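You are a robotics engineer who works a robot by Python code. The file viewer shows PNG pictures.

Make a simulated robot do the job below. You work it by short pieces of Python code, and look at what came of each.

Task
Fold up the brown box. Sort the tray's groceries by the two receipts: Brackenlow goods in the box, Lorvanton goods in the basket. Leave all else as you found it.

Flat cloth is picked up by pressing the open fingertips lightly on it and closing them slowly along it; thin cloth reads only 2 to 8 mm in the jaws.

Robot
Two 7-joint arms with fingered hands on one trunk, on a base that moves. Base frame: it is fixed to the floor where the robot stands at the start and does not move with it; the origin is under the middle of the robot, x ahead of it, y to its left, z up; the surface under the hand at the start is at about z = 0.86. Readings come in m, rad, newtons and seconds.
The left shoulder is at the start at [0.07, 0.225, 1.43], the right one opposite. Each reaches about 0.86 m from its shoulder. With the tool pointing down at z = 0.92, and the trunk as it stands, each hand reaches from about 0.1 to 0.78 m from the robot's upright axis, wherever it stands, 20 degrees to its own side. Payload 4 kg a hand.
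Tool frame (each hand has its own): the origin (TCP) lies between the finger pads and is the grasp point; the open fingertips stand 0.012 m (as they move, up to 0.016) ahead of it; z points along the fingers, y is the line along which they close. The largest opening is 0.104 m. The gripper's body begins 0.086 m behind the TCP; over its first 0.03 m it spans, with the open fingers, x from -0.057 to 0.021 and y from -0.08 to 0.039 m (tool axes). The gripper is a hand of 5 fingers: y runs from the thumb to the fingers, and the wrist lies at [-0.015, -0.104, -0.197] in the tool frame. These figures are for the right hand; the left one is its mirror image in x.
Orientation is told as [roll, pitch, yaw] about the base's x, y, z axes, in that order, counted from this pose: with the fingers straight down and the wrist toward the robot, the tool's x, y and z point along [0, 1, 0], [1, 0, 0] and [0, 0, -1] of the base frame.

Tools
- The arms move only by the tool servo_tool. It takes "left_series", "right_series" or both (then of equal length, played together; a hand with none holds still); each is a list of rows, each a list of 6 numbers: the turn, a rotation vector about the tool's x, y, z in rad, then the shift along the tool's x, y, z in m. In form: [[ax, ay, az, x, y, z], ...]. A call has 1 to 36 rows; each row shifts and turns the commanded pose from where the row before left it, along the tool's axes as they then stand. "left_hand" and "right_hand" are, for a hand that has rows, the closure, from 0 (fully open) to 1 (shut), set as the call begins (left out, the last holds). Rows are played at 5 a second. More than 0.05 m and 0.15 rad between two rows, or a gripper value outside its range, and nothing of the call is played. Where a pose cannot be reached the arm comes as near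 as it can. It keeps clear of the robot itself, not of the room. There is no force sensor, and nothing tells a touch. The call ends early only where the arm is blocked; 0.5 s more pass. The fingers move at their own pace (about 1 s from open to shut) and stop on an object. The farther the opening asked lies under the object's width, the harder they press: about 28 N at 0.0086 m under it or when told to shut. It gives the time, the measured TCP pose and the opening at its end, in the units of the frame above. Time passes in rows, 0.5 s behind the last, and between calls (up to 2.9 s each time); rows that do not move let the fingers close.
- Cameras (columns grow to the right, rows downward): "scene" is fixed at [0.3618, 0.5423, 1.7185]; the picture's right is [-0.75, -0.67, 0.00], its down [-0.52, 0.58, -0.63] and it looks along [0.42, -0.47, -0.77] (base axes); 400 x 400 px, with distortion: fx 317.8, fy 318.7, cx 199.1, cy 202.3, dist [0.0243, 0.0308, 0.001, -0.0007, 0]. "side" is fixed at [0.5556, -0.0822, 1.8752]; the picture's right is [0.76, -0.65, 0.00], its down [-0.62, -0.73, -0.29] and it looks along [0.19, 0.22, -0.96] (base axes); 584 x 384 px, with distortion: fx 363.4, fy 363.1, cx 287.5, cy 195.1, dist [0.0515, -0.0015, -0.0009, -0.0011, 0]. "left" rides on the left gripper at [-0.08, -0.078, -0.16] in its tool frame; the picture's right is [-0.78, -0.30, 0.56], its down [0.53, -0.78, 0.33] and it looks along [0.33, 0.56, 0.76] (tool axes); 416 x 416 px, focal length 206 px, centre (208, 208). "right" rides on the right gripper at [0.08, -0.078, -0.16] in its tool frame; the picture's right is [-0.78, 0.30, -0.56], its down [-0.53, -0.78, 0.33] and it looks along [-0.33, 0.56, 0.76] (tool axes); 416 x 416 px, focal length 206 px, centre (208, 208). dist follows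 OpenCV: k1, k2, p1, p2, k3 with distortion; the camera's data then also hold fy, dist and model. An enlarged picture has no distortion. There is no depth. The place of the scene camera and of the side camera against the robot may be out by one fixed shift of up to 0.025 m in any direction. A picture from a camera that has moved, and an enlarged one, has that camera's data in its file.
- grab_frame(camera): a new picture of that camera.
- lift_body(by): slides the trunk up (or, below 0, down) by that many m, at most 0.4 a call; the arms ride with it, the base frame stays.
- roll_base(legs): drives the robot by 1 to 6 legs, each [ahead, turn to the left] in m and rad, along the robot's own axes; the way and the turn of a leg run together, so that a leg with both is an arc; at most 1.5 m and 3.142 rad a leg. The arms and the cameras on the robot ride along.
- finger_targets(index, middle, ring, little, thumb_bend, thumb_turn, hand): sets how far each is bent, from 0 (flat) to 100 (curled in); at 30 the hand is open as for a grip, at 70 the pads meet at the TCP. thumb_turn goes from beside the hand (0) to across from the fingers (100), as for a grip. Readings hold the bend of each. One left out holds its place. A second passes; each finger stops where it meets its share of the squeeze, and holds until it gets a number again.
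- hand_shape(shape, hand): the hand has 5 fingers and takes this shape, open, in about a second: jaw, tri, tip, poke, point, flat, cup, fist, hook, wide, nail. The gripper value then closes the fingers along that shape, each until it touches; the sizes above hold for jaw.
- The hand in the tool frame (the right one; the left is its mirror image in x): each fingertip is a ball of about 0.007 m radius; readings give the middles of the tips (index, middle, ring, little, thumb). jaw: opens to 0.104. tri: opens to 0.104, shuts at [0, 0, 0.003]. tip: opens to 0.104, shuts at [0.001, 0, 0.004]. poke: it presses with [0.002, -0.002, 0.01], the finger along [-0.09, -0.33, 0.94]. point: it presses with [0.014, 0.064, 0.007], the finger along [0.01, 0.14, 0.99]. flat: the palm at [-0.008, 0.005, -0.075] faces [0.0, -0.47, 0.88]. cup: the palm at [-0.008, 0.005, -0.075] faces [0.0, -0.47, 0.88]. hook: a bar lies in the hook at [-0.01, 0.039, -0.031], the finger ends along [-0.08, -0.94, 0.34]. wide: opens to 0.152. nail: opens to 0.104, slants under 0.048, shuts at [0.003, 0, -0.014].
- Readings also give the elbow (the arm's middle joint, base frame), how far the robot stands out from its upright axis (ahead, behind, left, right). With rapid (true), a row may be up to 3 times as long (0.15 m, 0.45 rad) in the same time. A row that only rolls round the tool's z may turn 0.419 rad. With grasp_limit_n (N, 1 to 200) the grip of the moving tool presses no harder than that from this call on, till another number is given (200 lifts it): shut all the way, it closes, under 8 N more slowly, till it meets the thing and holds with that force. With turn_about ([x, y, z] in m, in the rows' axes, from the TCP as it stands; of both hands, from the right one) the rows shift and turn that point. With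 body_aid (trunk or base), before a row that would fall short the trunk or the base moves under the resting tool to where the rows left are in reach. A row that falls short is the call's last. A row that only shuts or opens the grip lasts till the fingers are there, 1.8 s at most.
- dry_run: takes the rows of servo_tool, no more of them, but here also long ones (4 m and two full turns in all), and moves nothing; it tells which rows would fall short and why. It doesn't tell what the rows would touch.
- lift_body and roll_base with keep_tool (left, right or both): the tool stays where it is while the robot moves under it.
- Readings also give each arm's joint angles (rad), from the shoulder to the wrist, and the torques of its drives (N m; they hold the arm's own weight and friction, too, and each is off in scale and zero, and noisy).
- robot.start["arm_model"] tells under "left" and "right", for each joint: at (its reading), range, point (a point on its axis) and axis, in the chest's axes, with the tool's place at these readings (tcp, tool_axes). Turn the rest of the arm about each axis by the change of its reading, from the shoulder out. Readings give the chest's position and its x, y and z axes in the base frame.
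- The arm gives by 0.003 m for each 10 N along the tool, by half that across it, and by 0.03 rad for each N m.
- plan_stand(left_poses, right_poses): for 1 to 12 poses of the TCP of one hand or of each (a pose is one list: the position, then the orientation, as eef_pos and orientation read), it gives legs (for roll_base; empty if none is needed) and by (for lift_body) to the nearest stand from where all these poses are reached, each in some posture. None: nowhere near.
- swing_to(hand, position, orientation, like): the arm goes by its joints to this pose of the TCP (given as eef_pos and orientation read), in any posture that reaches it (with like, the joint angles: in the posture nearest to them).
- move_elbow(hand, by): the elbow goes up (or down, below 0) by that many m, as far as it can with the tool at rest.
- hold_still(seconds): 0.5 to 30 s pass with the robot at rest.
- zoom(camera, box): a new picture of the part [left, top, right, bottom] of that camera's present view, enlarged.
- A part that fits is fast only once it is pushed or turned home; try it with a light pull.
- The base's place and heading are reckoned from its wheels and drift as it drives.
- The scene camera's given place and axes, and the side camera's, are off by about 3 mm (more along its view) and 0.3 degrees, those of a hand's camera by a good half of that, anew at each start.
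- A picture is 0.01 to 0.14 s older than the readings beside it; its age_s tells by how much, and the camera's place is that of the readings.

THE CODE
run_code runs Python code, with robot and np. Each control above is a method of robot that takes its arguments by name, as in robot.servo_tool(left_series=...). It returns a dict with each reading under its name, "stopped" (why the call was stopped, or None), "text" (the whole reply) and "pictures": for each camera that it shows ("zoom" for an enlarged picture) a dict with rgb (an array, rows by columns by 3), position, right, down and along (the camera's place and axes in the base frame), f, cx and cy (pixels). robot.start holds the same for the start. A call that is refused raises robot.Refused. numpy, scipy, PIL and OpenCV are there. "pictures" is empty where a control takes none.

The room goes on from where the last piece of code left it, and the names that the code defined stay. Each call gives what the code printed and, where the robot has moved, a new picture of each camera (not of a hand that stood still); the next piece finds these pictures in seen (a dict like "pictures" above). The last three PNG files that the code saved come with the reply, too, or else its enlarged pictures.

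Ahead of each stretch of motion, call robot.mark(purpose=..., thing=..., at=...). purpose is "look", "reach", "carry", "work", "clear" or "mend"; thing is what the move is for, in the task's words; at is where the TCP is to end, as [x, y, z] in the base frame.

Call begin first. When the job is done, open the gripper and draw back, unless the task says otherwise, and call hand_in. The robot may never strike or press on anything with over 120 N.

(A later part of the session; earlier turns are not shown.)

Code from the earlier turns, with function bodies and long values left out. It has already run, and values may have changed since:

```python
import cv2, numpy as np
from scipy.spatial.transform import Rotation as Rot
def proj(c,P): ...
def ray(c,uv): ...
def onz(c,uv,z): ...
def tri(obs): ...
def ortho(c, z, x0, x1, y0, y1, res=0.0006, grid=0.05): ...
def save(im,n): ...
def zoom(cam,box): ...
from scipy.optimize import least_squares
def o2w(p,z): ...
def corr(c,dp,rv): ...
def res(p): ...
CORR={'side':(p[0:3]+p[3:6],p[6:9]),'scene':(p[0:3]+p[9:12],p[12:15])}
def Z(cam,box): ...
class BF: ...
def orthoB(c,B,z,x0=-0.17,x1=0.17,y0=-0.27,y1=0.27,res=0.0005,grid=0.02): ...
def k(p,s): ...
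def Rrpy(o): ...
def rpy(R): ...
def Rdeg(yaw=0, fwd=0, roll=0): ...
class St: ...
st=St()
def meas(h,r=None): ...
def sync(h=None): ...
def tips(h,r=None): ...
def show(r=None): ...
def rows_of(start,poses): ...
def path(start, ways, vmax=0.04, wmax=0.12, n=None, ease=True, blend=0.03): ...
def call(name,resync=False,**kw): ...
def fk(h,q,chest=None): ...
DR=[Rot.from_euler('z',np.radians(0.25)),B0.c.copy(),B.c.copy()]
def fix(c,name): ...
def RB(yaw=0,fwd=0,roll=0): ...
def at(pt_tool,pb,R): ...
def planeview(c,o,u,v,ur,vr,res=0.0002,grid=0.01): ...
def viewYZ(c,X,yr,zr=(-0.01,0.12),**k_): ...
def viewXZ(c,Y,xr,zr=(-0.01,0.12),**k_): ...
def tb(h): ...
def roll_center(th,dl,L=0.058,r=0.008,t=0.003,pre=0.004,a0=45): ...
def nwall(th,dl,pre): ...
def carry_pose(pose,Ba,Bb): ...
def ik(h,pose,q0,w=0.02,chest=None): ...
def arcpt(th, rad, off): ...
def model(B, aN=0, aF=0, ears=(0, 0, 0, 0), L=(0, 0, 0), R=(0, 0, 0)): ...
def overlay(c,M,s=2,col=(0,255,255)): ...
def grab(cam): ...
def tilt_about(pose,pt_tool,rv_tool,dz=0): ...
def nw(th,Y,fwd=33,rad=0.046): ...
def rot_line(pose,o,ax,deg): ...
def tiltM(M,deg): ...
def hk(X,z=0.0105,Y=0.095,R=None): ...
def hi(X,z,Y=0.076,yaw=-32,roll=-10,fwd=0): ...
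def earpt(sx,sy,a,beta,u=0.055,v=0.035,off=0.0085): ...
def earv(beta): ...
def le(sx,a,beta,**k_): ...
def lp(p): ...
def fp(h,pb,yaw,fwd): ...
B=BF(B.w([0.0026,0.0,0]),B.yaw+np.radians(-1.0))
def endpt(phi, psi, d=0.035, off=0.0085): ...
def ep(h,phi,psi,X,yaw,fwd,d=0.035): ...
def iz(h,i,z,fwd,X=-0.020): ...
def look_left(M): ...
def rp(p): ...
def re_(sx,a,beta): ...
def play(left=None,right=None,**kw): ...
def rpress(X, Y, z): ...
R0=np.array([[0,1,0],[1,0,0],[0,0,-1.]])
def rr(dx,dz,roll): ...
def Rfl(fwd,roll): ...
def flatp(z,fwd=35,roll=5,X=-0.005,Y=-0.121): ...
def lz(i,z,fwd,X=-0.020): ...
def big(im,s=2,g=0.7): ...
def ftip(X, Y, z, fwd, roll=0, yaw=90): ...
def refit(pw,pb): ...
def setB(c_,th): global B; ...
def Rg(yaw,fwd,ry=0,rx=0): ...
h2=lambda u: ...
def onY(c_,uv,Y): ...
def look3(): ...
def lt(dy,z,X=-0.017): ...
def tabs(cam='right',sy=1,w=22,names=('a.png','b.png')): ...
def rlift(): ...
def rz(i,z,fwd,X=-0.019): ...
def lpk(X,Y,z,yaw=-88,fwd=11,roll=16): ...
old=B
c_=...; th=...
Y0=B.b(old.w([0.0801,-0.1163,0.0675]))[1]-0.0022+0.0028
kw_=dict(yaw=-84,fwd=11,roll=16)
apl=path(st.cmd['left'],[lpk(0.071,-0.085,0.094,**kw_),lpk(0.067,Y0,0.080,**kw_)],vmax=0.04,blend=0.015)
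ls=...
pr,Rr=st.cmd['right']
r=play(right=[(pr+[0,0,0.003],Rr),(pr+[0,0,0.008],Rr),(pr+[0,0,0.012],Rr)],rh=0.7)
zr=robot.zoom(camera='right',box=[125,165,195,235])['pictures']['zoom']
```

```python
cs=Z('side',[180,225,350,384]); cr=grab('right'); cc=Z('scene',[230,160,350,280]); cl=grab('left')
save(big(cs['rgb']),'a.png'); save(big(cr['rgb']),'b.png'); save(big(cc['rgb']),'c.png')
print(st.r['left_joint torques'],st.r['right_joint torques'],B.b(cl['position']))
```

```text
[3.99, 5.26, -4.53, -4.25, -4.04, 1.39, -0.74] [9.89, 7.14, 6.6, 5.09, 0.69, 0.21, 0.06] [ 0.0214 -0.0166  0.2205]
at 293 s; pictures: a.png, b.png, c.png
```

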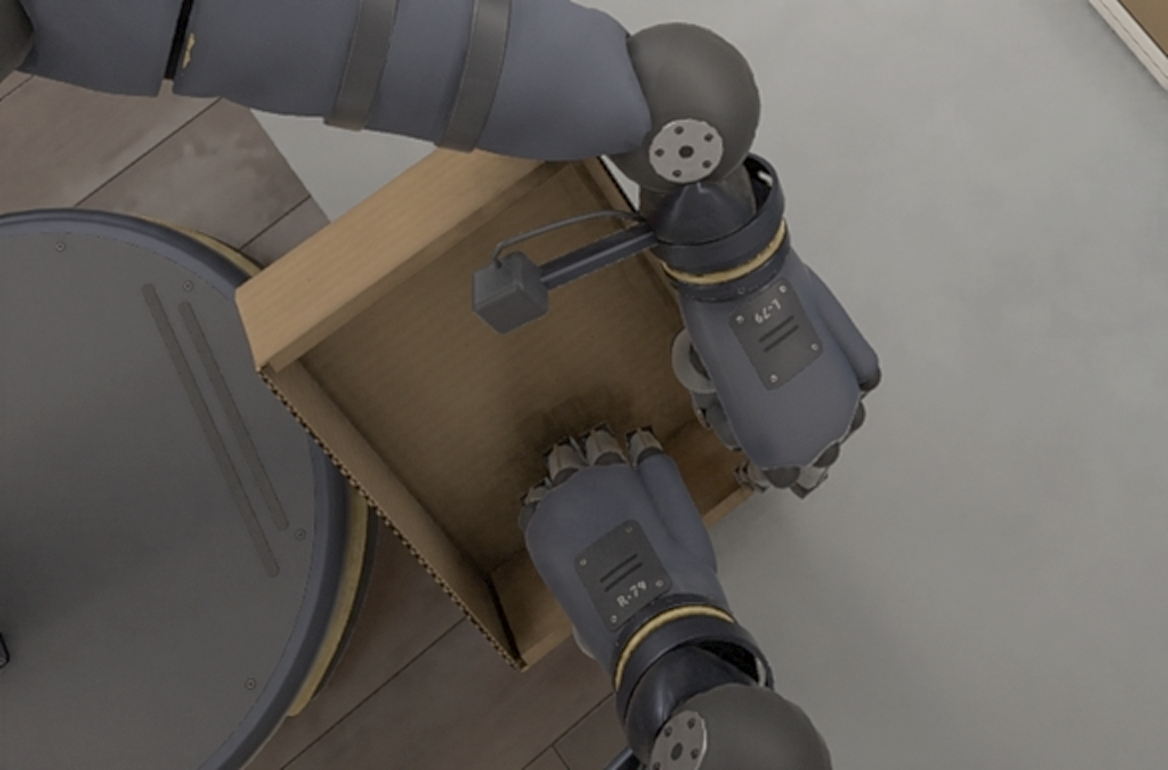

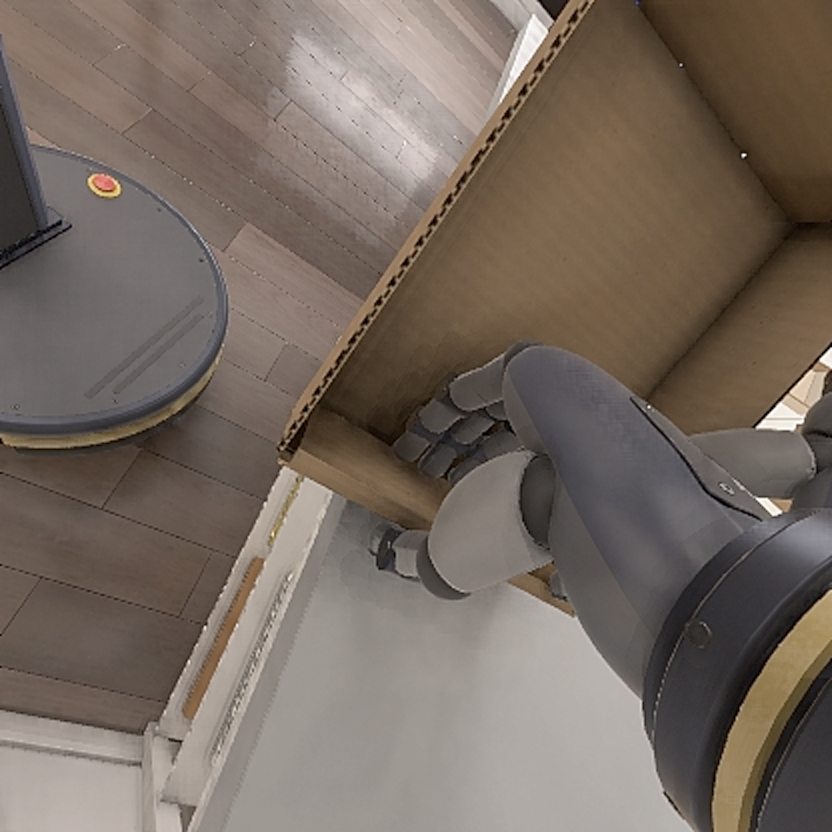

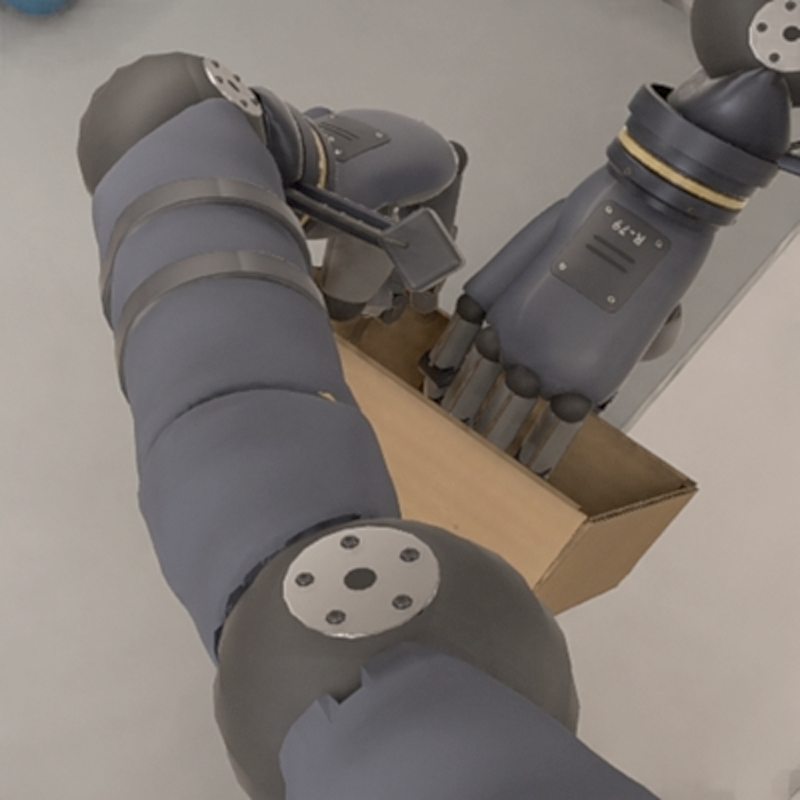

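```python
for nm,ob in(('right near top',[(cs,(523,670)),(cc,(697,489)),(cr,(279,463))]),('left near top',[(cs,(258,370)),(cc,(586,518))])):
    p,e=tri([(c_,h2(u)) for c_,u in ob]); print(nm,np.round(B.b(p),4),np.round(e,4))
print('right near bottom',B.b(onz(cc,h2((617,585)),0.860)))
```

```text
right near top [-0.0705 -0.151   0.0398] [0.0002 0.0008 0.0008]
left near top [-0.0903  0.0221  0.2031] [0.0006 0.0006]
right near bottom [-0.0735 -0.1104  0.001 ]
at 293 s; pictures: none, as the robot has not moved
```

```python
obs=[(cs,(523,670),(-.083,-.120,.0605)),(cc,(697,489),(-.083,-.120,.0605)),(cr,(279,463),(-.083,-.120,.0605)),(cs,(258,370),(-.083,.120,.0605)),(cc,(586,518),(-.083,.120,.0605)),(cs,(237,290),(-.083,.120,0.001)),(cr,(793,223),(.0805,.110,.003)),(cr,(682,64),(-.027,.110,.003)),(cr,(744,155),(.027,.110,.003)),(cs,(492,575),(-.0805,-.110,.003))]
def fitpose(obs,x0):
    def f(x):
        Q=Rot.from_rotvec(x[3:]).as_matrix(); out=[]
        for c_,u,p in obs:
            w=B.w(x[:3]+Q@np.array(p)); o,d=ray(c_,h2(u)); out+=list(np.cross(w-o,d)*1000)
        return out
    s=least_squares(f,x0); print('rms mm',np.round(np.sqrt((np.array(s.fun).reshape(-1,3)**2).sum(1)),1)); return s.x
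x=fitpose(obs,[0,-0.02,0.08,0.75,0,0]); Q=Rot.from_rotvec(x[3:]).as_matrix(); print(np.round(x,4),np.degrees(Rot.from_matrix(Q).as_euler('xyz')))
for nm,p in(('near bottom',(-.083,-.120,0)),('far bottom',(.083,-.120,0)),('far top out',(.083,-.120,.0605)),('far top in',(.078,-.110,.0615)),('mid top in',(0,-.110,.0615)),('left far top',(.083,.12,.06))): print(nm,np.round(x[:3]+Q@np.array(p),4))
print('tips in tilted box'); print(np.round((tb('right')-x[:3])@Q,4)); print(np.round((tb('left')-x[:3])@Q,4))
```

```text
rms mm [1.3 2.1 0.5 1.3 1.  2.5 2.8 1.4 0.2 3.3]
[-0.0015 -0.0138  0.0791  0.7519  0.0262  0.1102] [43.0752 -0.9008  6.2723]
near bottom [-0.0731 -0.1098 -0.0041]
far bottom [ 0.0919 -0.0917 -0.0015]
far top out [ 0.0957 -0.1328  0.0427]
far top in [ 0.0899 -0.1268  0.0502]
mid top in [ 0.0124 -0.1353  0.0489]
left far top [0.074  0.0415 0.2062]
tips in tilted box
[[-0.0304 -0.0991  0.0196]
 [-0.0131 -0.0999  0.0199]
 [ 0.0028 -0.0955  0.0221]
 [ 0.0184 -0.0872  0.0293]
 [-0.0258 -0.1293  0.0526]]
[[ 0.0547 -0.0933  0.0716]
 [ 0.0787 -0.049   0.0899]
 [ 0.0971 -0.0446  0.0891]
 [ 0.1109 -0.0417  0.0904]
 [ 0.0633 -0.0515  0.0905]]
at 293 s; pictures: none, as the robot has not moved
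```

```python
r=call('hold_still',seconds=0.5); show()
print(tb('left'),r['left_joint torques']); print(tb('right'),r['right_joint torques'])
print(np.round((tb('right')-x[:3])@Q,4)); print(np.round((tb('left')-x[:3])@Q,4))
```

```text
t 293.8 stopped None base [0.0615, 0.1896, -0.193] chest z 1.3041
left [ 0.5614 -0.1188  0.9179] [-15.3 -10.  -90.9] err mm [ 0.6 -7.3  5.9] deg [-1.1 -0.8  0.7] open 0.0 bend [61.0, 93.0, 95.0, 96.0, 100.0, 100.0] elbow [0.4272, 0.2277, 1.1798]
right [ 0.4762 -0.1136  0.8881] [ 0.   3.7 84.3] err mm [ 1.1 -3.3  0.7] deg [ 0.3 -0.   0.1] open 0.0304 bend [58.0, 58.0, 58.0, 58.0, 59.0, 100.0] elbow [0.1804, -0.279, 1.0908]
[[ 0.0708 -0.1275  0.0553]
 [ 0.0906 -0.0999  0.1002]
 [ 0.1083 -0.0938  0.1031]
 [ 0.1217 -0.0908  0.1065]
 [ 0.0749 -0.1041  0.0984]] [10.11, 1.37, -0.91, -0.95, -1.59, 0.71, -0.39]
[[-0.0199 -0.1039  0.0236]
 [-0.0027 -0.1028  0.0235]
 [ 0.0129 -0.0994  0.0283]
 [ 0.0281 -0.0966  0.0394]
 [-0.0106 -0.1478  0.027 ]] [9.51, 6.42, 6.49, 4.77, 0.83, 0.16, -0.02]
[[-0.0291 -0.1016  0.0196]
 [-0.0118 -0.1024  0.0199]
 [ 0.0041 -0.0981  0.022 ]
 [ 0.0198 -0.0898  0.0292]
 [-0.0245 -0.1319  0.0525]]
[[ 0.0591 -0.1053  0.0645]
 [ 0.0824 -0.0564  0.0798]
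 [ 0.1007 -0.0516  0.0789]
 [ 0.1144 -0.0483  0.0802]
 [ 0.0664 -0.0592  0.0803]]
at 294 s; pictures: scene, side
```

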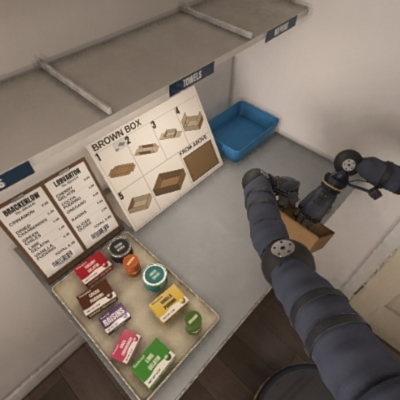

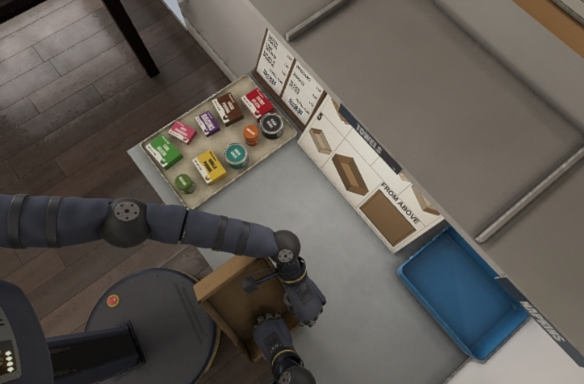

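```python
ls=[lpk(0.068,y_,z_,**kw_) for y_,z_ in((-0.113,0.053),(-0.117,0.056),(-0.118,0.059),(-0.118,0.062),(-0.117,0.065),(-0.116,0.067),(-0.115,0.069),(-0.113,0.072),(-0.110,0.080),(-0.104,0.092))]
pr,Rr=st.cmd['right']
rs=[(pr+[0,0.0003*k,0],Rr@Rot.from_rotvec([np.radians(0.6*k),0,0]).as_matrix()) for k in range(1,11)]
print(np.degrees(Rot.from_matrix(rs[-1][1]@R0.T).as_euler('xyz')),np.degrees(Rot.from_matrix(Rr@R0.T).as_euler('xyz')))
```

```text
[ 0.     10.     84.2451] [ 0.      4.     84.2451]
at 294 s; pictures: none, as the robot has not moved
```

```python
robot.mark(purpose='mend',thing='brown box',at=[float(x) for x in rs[-1][0]])
r=play(left=ls,right=rs,rh=1.0,grasp_limit_n=6)
print(tb('left')[0]); print(tb('right'))
cs=Z('side',[180,225,350,384]); cr=grab('right'); cc=Z('scene',[220,170,350,300])
save(big(cs['rgb']),'a.png'); save(big(cr['rgb']),'b.png'); save(big(cc['rgb']),'c.png')
```

```text
t 294.7 stopped None base [0.0615, 0.1896, -0.195] chest z 1.3042
left [ 0.5615 -0.124   0.9187] [-15.3  -9.9 -90.8] err mm [ -0.8 -18.1 -35.3] deg [-1.  -0.8  0.8] open 0.0 bend [66.0, 93.0, 95.0, 96.0, 100.0, 100.0] elbow [0.4264, 0.2211, 1.1803]
right [ 0.476  -0.114   0.8882] [ 0.3  4.6 84.7] err mm [ 0.9 -6.7  0.8] deg [ 5.4 -0.2  0.4] open 0.0256 bend [62.0, 60.0, 63.0, 65.0, 59.0, 100.0] elbow [0.1815, -0.2775, 1.089]
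NOTE  ["left hand out of reach, approached as far as the arm can: row 2 (row 2: the arm would meet the robot's body; short by 0.004 m and 0.0 rad)"]
Traceback (most recent call last):
  File "code154", line 2, in <module>
    r=play(left=ls,right=rs,rh=1.0,grasp_limit_n=6)
  File "code74", line 13, in play
    if r['stopped'] or bad: raise RuntimeError('move did not finish: %s %s'%(r['stopped'],bad))
                            ^^^^^^^^^^^^^^^^^^^^^^^^^^^^^^^^^^^^^^^^^^^^^^^^^^^^^^^^^^^^^^^^^^^
RuntimeError: move did not finish: None ['left']
at 295 s; pictures: scene, right, left, side
```

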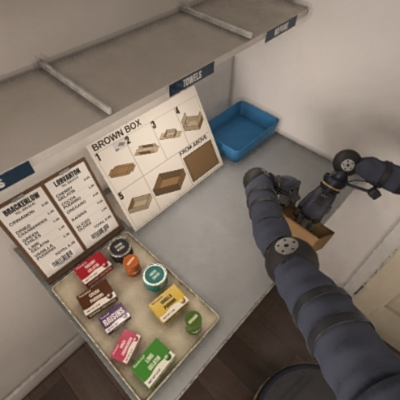

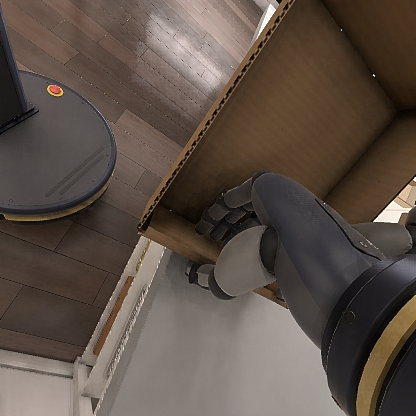

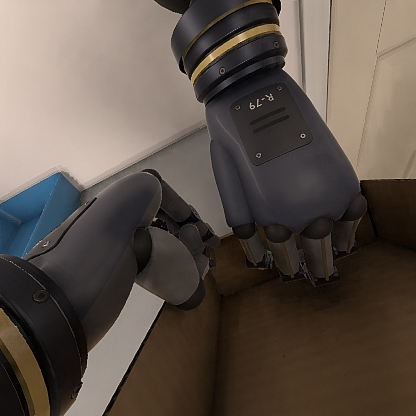

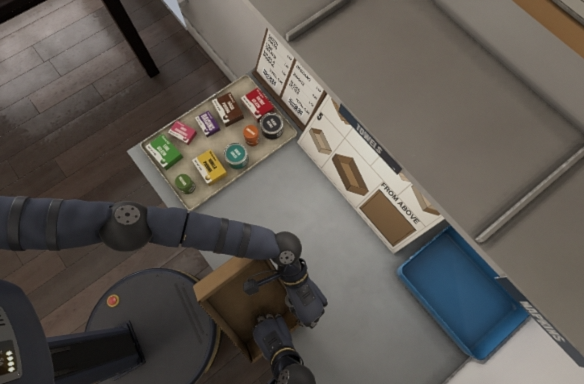

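```python
import inspect
show()
print(tb('left')); print(tb('right'))
cs={k:grab(k) for k in ['scene','side','left','right']}
import cv2
save(big(cs['side']['rgb'],2),'a_side.png')
save(big(cs['scene']['rgb'],2),'a_scene.png')
save(np.hstack([big(cs['left']['rgb'],2),big(cs['right']['rgb'],2)]),'a_hands.png')
```

```text
t 294.7 stopped None base [0.0615, 0.1896, -0.195] chest z 1.3042
left [ 0.5615 -0.124   0.9187] [-15.3  -9.9 -90.8] err mm [ -0.8 -18.1 -35.3] deg [-1.  -0.8  0.8] open 0.0 bend [66.0, 93.0, 95.0, 96.0, 100.0, 100.0] elbow [0.4264, 0.2211, 1.1803]
right [ 0.476  -0.114   0.8882] [ 0.3  4.6 84.7] err mm [ 0.9 -6.7  0.8] deg [ 5.4 -0.2  0.4] open 0.0256 bend [62.0, 60.0, 63.0, 65.0, 59.0, 100.0] elbow [0.1815, -0.2775, 1.089]
[[ 0.0722 -0.1271  0.0557]
 [ 0.0916 -0.1051  0.101 ]
 [ 0.1093 -0.0989  0.104 ]
 [ 0.1226 -0.0959  0.1074]
 [ 0.0762 -0.1092  0.0992]]
[[-0.02   -0.1103  0.0239]
 [-0.0043 -0.1048  0.0232]
 [ 0.0137 -0.1068  0.0261]
 [ 0.0291 -0.1058  0.0403]
 [-0.0106 -0.1479  0.028 ]]
at 295 s; pictures: a_side.png, a_scene.png, a_hands.png
```

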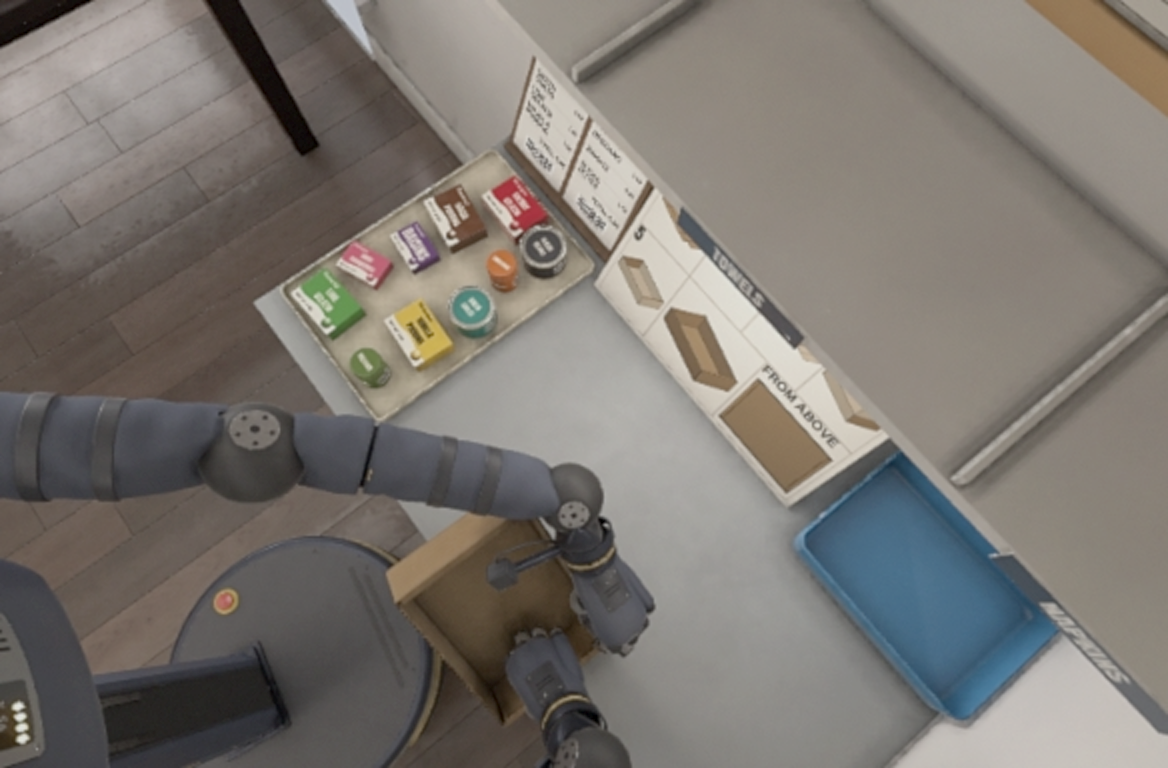

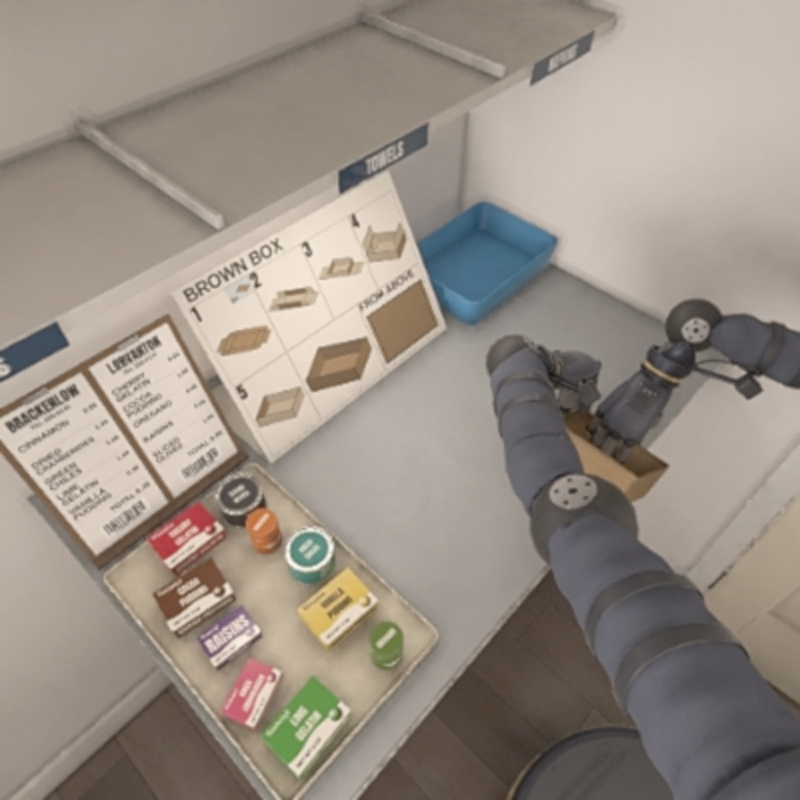

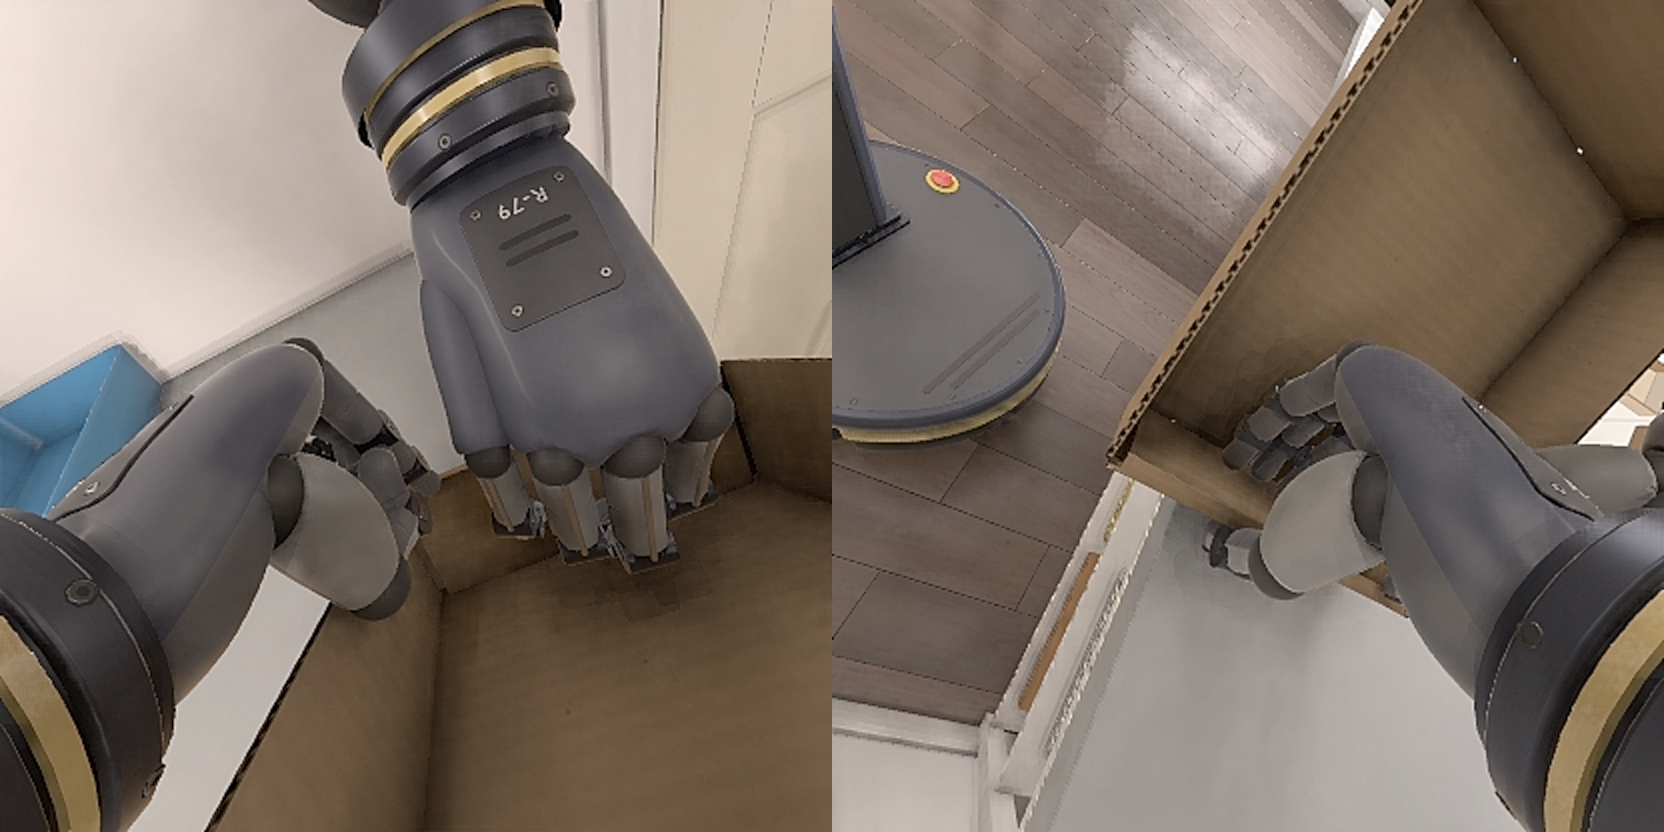

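```python
sync()
p,R=st.cmd['left']
ways=[(p+np.array([0.001,0.006,0.014]),R),(p+np.array([0.003,0.018,0.035]),R),(p+np.array([0.006,0.035,0.075]),R)]
Lp=path(st.cmd['left'],ways[:2],vmax=0.007,blend=0.005,ease=False)+path(ways[1],ways[2:],vmax=0.02,ease=False)
print(len(Lp))
play(Lp,None,dry=True)
```

```text
9
every row is in reach
left fingertips at the last pose, as now bent (base frame): [[0.564, -0.087, 0.986], [0.589, -0.074, 1.031], [0.607, -0.071, 1.034], [0.622, -0.07, 1.037], [0.574, -0.076, 1.031]]
at 295 s; pictures: scene, side
```

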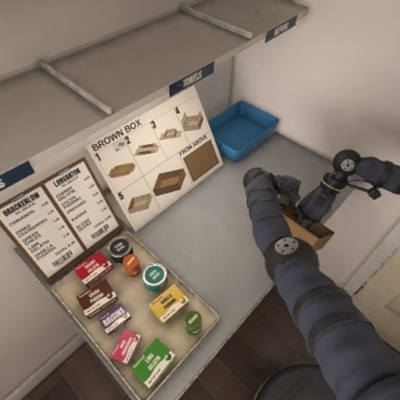

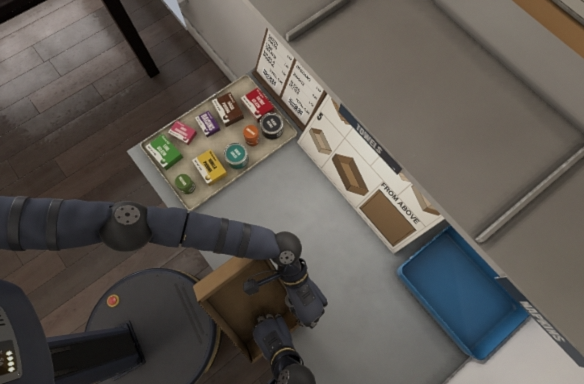

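```python
robot.mark(purpose='mend',thing='brown box',at=list(map(float,Lp[-1][0])))
r=play(Lp,None)
print(tb('left')); print(tb('right'))
cs={k:grab(k) for k in ['scene','side','left','right']}
save(big(cs['side']['rgb'],2),'a_side.png')
save(np.hstack([big(cs['left']['rgb'],2),big(cs['right']['rgb'],2)]),'a_hands.png')
```

```text
t 297.2 stopped None base [0.0615, 0.1896, -0.193] chest z 1.3028
left [ 0.5673 -0.0841  0.9903] [-16.   -8.8 -91.7] err mm [-0.2  4.9 -3.4] deg [ 1.2  0.7 -1. ] open 0.0 bend [71.0, 93.0, 95.0, 96.0, 100.0, 100.0] elbow [0.478, 0.3063, 1.2089]
right [ 0.4778 -0.114   0.8873] [ 0.3  4.8 84.4] err mm [ 1.8  0.  -0.9] deg [-0.2  0.  -0.3] open 0.0162 bend [68.0, 66.0, 65.0, 67.0, 63.0, 100.0] elbow [0.184, -0.276, 1.0916]
[[ 0.0698 -0.0808  0.1284]
 [ 0.091  -0.0659  0.1726]
 [ 0.1089 -0.0601  0.1754]
 [ 0.1224 -0.0574  0.1787]
 [ 0.0756 -0.0697  0.171 ]]
[[-0.0179 -0.1152  0.0248]
 [-0.0006 -0.1119  0.0245]
 [ 0.0152 -0.1092  0.0273]
 [ 0.0294 -0.1085  0.0391]
 [-0.0118 -0.1365  0.0274]]
at 297 s; pictures: scene, right, left, side, a_side.png, a_hands.png
```

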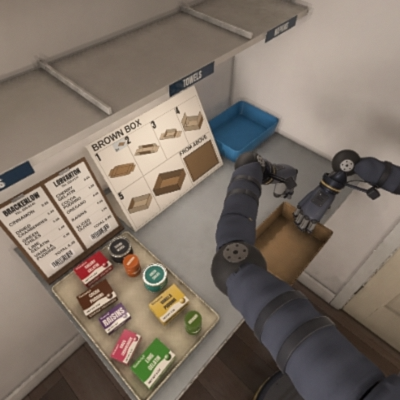

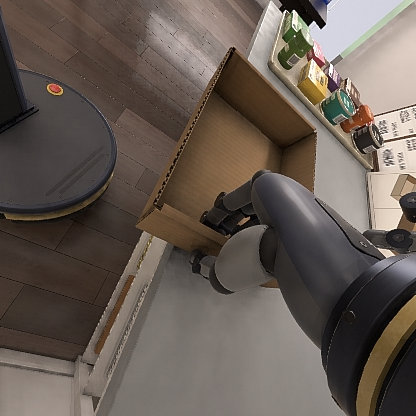

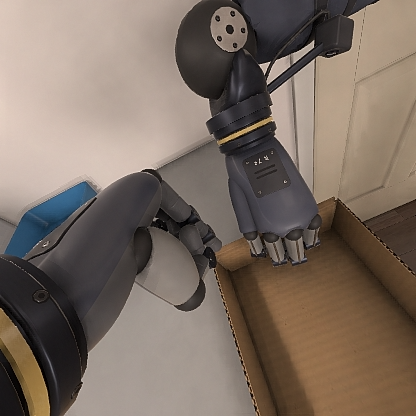

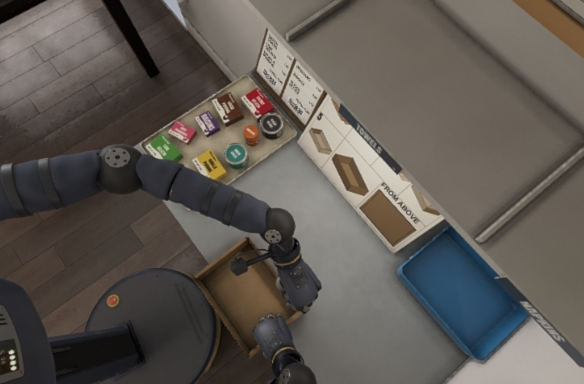

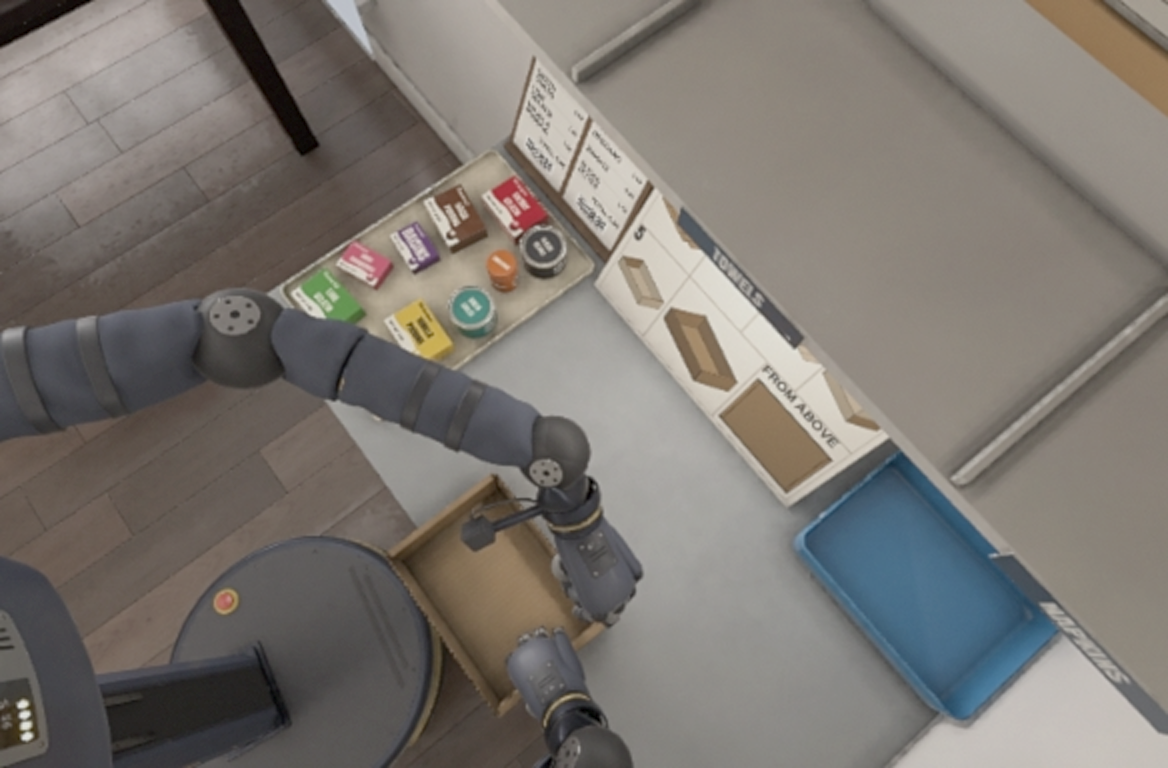

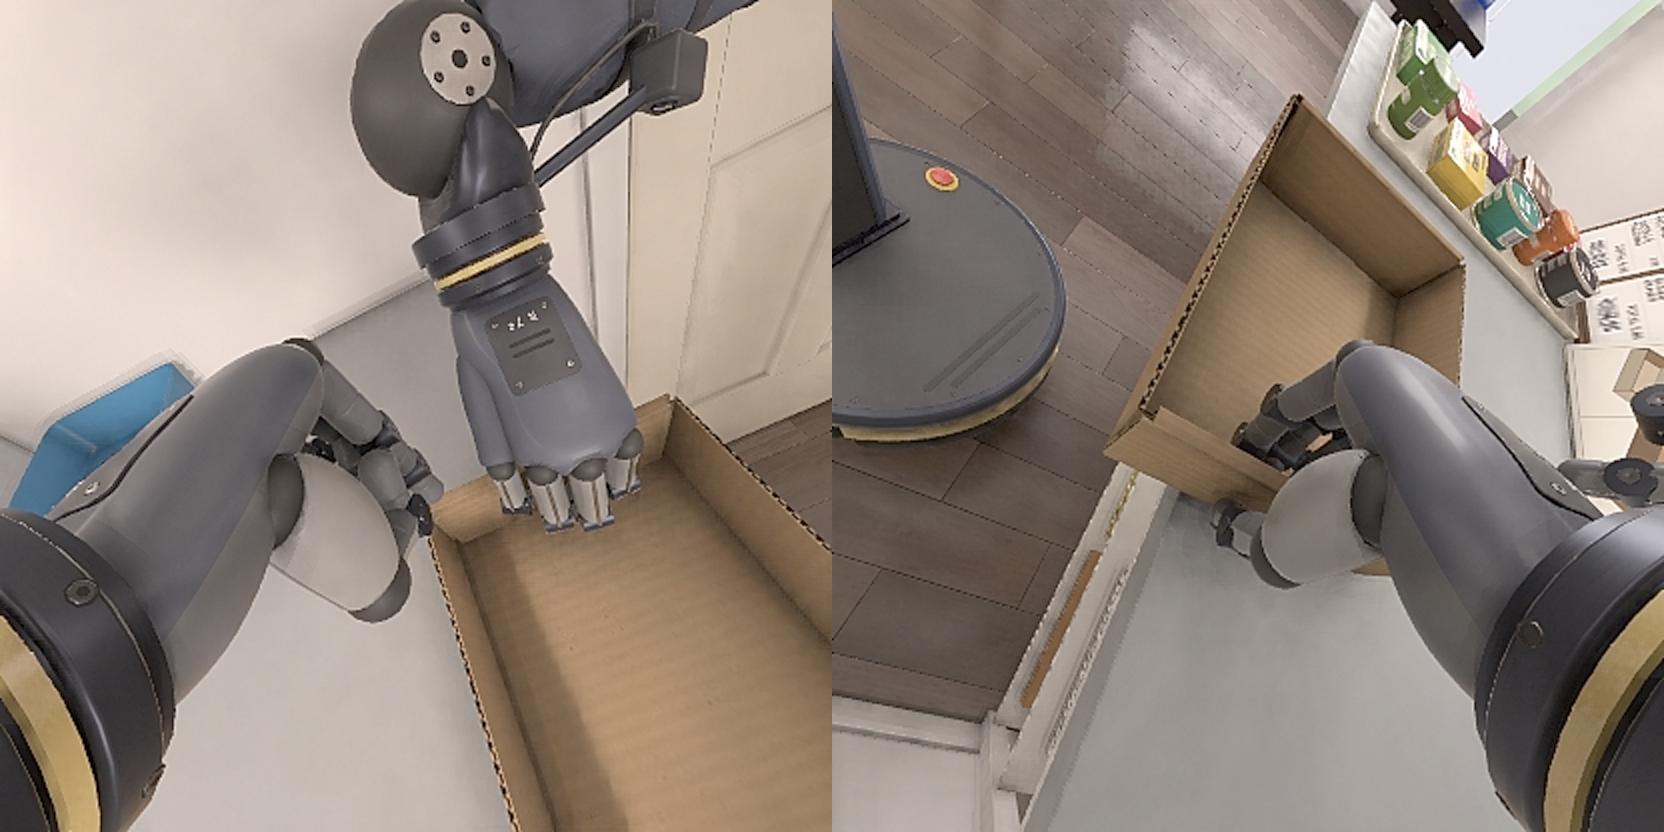

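```python
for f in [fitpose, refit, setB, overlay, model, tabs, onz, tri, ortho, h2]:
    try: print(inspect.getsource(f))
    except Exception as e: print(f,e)
print(type(B), B.__dict__)
for cam,pts in (('side',[(390,552),(497,477),(607,627),(503,712)]),('right',[(466,96),(631,262),(311,408)])):
    for uv in pts: print(cam,uv,onz(cs[cam],((uv[0]+.5)/2-.5,(uv[1]+.5)/2-.5),0.859+0.061).round(4))
z1=Z('right',[120,30,330,240]); z2=Z('left',[200,170,360,330])
save(np.hstack([cv2.resize(z1['rgb'],(800,800)),cv2.resize(z2['rgb'],(800,800))]),'a_z.png')
```

```text
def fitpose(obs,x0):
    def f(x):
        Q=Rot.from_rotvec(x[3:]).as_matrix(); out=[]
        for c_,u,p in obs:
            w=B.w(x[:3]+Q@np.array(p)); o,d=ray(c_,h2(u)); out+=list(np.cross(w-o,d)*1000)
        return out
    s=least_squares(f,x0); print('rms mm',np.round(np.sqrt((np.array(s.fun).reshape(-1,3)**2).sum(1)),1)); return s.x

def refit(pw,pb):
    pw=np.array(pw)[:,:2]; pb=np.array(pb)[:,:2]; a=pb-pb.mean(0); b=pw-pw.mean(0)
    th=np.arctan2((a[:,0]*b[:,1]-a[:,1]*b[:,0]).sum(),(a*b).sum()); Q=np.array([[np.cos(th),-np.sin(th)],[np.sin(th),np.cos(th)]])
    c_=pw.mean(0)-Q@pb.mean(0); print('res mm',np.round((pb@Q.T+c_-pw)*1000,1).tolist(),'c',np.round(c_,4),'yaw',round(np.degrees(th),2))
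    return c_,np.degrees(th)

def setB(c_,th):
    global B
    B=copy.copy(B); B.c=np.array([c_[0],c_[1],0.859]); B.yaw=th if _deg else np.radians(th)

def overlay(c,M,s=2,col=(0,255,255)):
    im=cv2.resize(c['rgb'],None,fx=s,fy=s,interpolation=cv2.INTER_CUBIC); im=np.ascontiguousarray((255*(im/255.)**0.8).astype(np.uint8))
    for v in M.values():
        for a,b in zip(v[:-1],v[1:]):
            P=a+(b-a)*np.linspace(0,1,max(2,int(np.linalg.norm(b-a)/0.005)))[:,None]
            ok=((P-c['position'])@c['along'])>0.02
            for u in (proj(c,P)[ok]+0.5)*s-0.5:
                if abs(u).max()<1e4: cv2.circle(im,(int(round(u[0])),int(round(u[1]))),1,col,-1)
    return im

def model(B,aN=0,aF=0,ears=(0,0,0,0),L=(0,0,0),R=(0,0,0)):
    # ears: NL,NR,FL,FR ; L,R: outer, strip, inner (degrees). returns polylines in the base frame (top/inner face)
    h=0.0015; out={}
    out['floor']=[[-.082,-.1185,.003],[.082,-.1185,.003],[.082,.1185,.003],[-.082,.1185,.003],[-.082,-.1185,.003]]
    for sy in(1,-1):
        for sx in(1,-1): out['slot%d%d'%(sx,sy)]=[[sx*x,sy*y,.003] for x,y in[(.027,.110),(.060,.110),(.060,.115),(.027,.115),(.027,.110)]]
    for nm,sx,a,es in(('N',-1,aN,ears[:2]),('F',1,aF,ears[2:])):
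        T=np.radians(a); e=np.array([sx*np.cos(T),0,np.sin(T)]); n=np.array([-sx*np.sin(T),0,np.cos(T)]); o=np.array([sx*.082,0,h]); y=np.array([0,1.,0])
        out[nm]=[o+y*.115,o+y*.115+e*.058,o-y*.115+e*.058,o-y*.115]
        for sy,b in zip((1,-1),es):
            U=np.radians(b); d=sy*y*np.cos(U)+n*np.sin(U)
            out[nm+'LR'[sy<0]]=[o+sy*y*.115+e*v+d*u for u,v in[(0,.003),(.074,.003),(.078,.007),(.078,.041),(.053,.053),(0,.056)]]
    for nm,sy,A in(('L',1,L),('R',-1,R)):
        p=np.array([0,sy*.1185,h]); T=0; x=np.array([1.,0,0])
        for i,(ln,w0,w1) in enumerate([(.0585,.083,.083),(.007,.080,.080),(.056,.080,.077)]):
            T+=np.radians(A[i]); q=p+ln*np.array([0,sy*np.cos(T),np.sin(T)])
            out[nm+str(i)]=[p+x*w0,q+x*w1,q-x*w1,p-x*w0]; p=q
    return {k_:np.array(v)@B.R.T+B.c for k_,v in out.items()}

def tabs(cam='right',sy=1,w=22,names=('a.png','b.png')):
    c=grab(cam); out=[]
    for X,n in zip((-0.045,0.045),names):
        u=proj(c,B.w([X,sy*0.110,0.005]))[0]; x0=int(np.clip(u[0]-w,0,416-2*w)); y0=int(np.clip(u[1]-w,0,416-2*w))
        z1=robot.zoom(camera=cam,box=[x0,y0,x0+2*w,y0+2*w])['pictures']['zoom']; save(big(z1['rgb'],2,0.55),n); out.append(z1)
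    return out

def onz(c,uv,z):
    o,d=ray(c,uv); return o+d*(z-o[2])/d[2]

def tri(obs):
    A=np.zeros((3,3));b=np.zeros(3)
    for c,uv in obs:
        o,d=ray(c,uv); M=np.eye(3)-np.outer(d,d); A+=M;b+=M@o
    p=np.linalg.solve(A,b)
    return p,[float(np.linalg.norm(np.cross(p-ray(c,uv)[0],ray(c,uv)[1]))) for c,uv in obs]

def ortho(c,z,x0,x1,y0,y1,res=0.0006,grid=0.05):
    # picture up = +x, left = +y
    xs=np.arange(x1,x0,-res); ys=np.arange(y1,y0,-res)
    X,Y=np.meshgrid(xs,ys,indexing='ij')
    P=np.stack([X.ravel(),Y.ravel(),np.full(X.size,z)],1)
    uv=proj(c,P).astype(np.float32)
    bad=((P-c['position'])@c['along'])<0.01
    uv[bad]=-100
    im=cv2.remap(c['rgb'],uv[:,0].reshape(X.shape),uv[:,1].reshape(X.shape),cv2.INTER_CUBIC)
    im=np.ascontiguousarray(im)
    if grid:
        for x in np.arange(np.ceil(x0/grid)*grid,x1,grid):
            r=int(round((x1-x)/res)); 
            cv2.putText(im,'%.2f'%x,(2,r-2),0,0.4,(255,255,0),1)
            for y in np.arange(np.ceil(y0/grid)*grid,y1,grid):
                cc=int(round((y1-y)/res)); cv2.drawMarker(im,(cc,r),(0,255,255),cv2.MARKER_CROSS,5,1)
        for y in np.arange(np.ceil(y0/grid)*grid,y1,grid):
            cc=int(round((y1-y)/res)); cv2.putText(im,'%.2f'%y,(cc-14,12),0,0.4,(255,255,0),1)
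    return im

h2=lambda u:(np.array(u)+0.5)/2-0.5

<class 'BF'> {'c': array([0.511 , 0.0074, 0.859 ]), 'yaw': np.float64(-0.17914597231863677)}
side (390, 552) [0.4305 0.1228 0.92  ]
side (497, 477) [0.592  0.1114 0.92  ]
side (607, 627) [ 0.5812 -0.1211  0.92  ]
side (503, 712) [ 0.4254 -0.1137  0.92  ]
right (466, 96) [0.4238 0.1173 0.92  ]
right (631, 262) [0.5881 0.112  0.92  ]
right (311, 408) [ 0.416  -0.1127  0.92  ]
at 297 s; pictures: a_z.png
```

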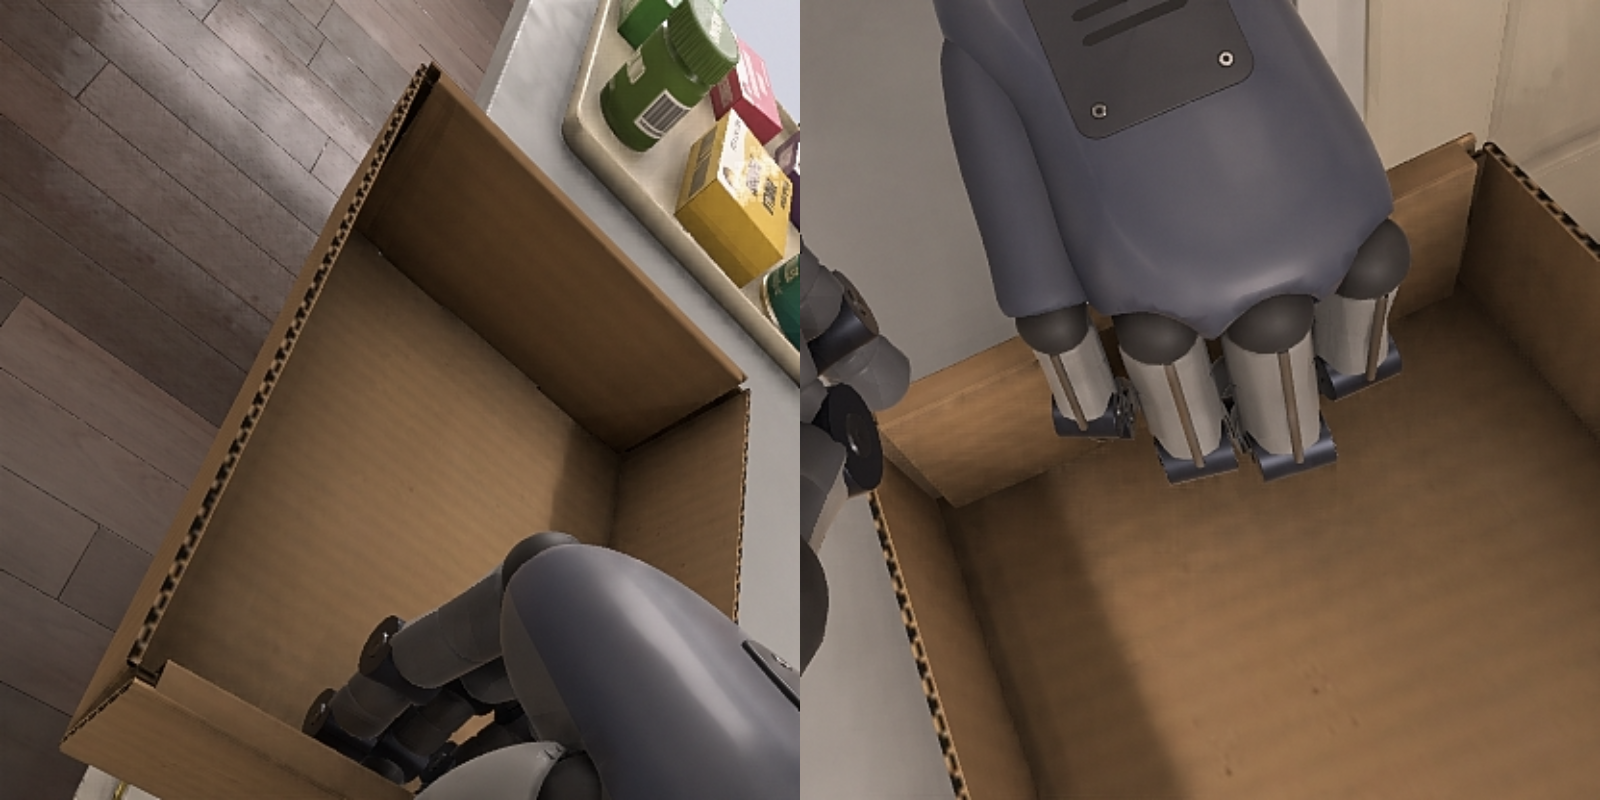

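```python
c_,th=refit([[0.4238,0.1173],[0.5881,0.112],[0.416,-0.1127],[0.5812,-0.1211]],[[-.083,.117],[.083,.117],[-.083,-.117],[.083,-.117]])
setB(c_,th); print(B.c,np.degrees(B.yaw))
print(CORR,DR)
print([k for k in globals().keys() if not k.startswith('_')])
zs=Z('scene',[45,225,225,400]); zd=Z('side',[135,65,305,215])
print(zs['rgb'].shape,zd['rgb'].shape)
save(big(zs['rgb'],2,0.8),'a_zs.png'); save(big(zd['rgb'],2,0.8),'a_zd.png')
```

```text
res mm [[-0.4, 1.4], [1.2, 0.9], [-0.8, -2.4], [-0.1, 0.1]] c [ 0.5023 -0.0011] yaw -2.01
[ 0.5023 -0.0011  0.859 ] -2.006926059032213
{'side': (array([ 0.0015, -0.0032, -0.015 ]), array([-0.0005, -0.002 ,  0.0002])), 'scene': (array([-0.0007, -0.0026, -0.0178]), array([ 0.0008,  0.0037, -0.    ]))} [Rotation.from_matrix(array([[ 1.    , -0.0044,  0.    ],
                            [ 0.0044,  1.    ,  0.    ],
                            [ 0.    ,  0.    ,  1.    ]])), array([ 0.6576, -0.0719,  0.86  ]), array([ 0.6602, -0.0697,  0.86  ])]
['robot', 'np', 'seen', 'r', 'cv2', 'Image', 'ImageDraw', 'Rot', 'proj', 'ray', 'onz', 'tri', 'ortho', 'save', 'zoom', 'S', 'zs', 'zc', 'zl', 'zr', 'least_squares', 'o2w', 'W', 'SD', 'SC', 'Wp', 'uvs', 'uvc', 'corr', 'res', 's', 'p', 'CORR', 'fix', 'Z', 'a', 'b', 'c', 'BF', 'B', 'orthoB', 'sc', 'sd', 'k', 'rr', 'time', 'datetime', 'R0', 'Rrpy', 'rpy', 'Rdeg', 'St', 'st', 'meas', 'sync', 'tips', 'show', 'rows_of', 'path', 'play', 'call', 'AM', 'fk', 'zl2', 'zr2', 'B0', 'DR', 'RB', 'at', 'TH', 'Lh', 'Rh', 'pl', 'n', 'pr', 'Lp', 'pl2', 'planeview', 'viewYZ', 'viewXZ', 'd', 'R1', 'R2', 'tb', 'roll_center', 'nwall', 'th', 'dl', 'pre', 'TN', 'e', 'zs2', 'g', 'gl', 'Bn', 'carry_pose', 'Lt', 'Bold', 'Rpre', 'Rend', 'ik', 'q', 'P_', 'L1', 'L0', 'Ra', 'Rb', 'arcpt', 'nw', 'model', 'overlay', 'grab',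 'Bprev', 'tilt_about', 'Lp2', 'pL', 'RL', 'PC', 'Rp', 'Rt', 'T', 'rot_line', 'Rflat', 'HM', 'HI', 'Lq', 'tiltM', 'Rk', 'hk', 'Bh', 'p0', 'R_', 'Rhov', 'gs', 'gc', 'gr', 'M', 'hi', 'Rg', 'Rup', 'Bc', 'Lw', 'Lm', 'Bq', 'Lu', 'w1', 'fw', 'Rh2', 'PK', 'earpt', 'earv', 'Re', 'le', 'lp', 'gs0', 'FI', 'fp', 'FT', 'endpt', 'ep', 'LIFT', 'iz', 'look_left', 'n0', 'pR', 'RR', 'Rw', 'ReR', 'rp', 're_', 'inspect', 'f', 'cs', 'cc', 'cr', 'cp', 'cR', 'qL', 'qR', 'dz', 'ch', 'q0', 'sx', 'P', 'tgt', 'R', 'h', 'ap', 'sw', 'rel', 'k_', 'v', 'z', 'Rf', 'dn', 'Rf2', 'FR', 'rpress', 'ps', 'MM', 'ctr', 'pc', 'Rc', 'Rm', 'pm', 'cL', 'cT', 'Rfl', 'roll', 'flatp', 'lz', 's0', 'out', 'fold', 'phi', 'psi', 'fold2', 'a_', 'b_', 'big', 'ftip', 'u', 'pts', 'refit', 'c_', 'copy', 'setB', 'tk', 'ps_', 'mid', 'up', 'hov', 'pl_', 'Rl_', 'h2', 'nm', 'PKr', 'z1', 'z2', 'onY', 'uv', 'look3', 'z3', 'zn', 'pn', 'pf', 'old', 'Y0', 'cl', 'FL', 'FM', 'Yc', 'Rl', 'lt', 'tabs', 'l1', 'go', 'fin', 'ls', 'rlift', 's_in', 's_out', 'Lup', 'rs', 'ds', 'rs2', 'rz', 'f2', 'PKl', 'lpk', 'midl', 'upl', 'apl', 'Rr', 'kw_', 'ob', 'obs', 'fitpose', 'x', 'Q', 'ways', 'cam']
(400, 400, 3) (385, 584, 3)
at 297 s; pictures: a_zs.png, a_zd.png
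```

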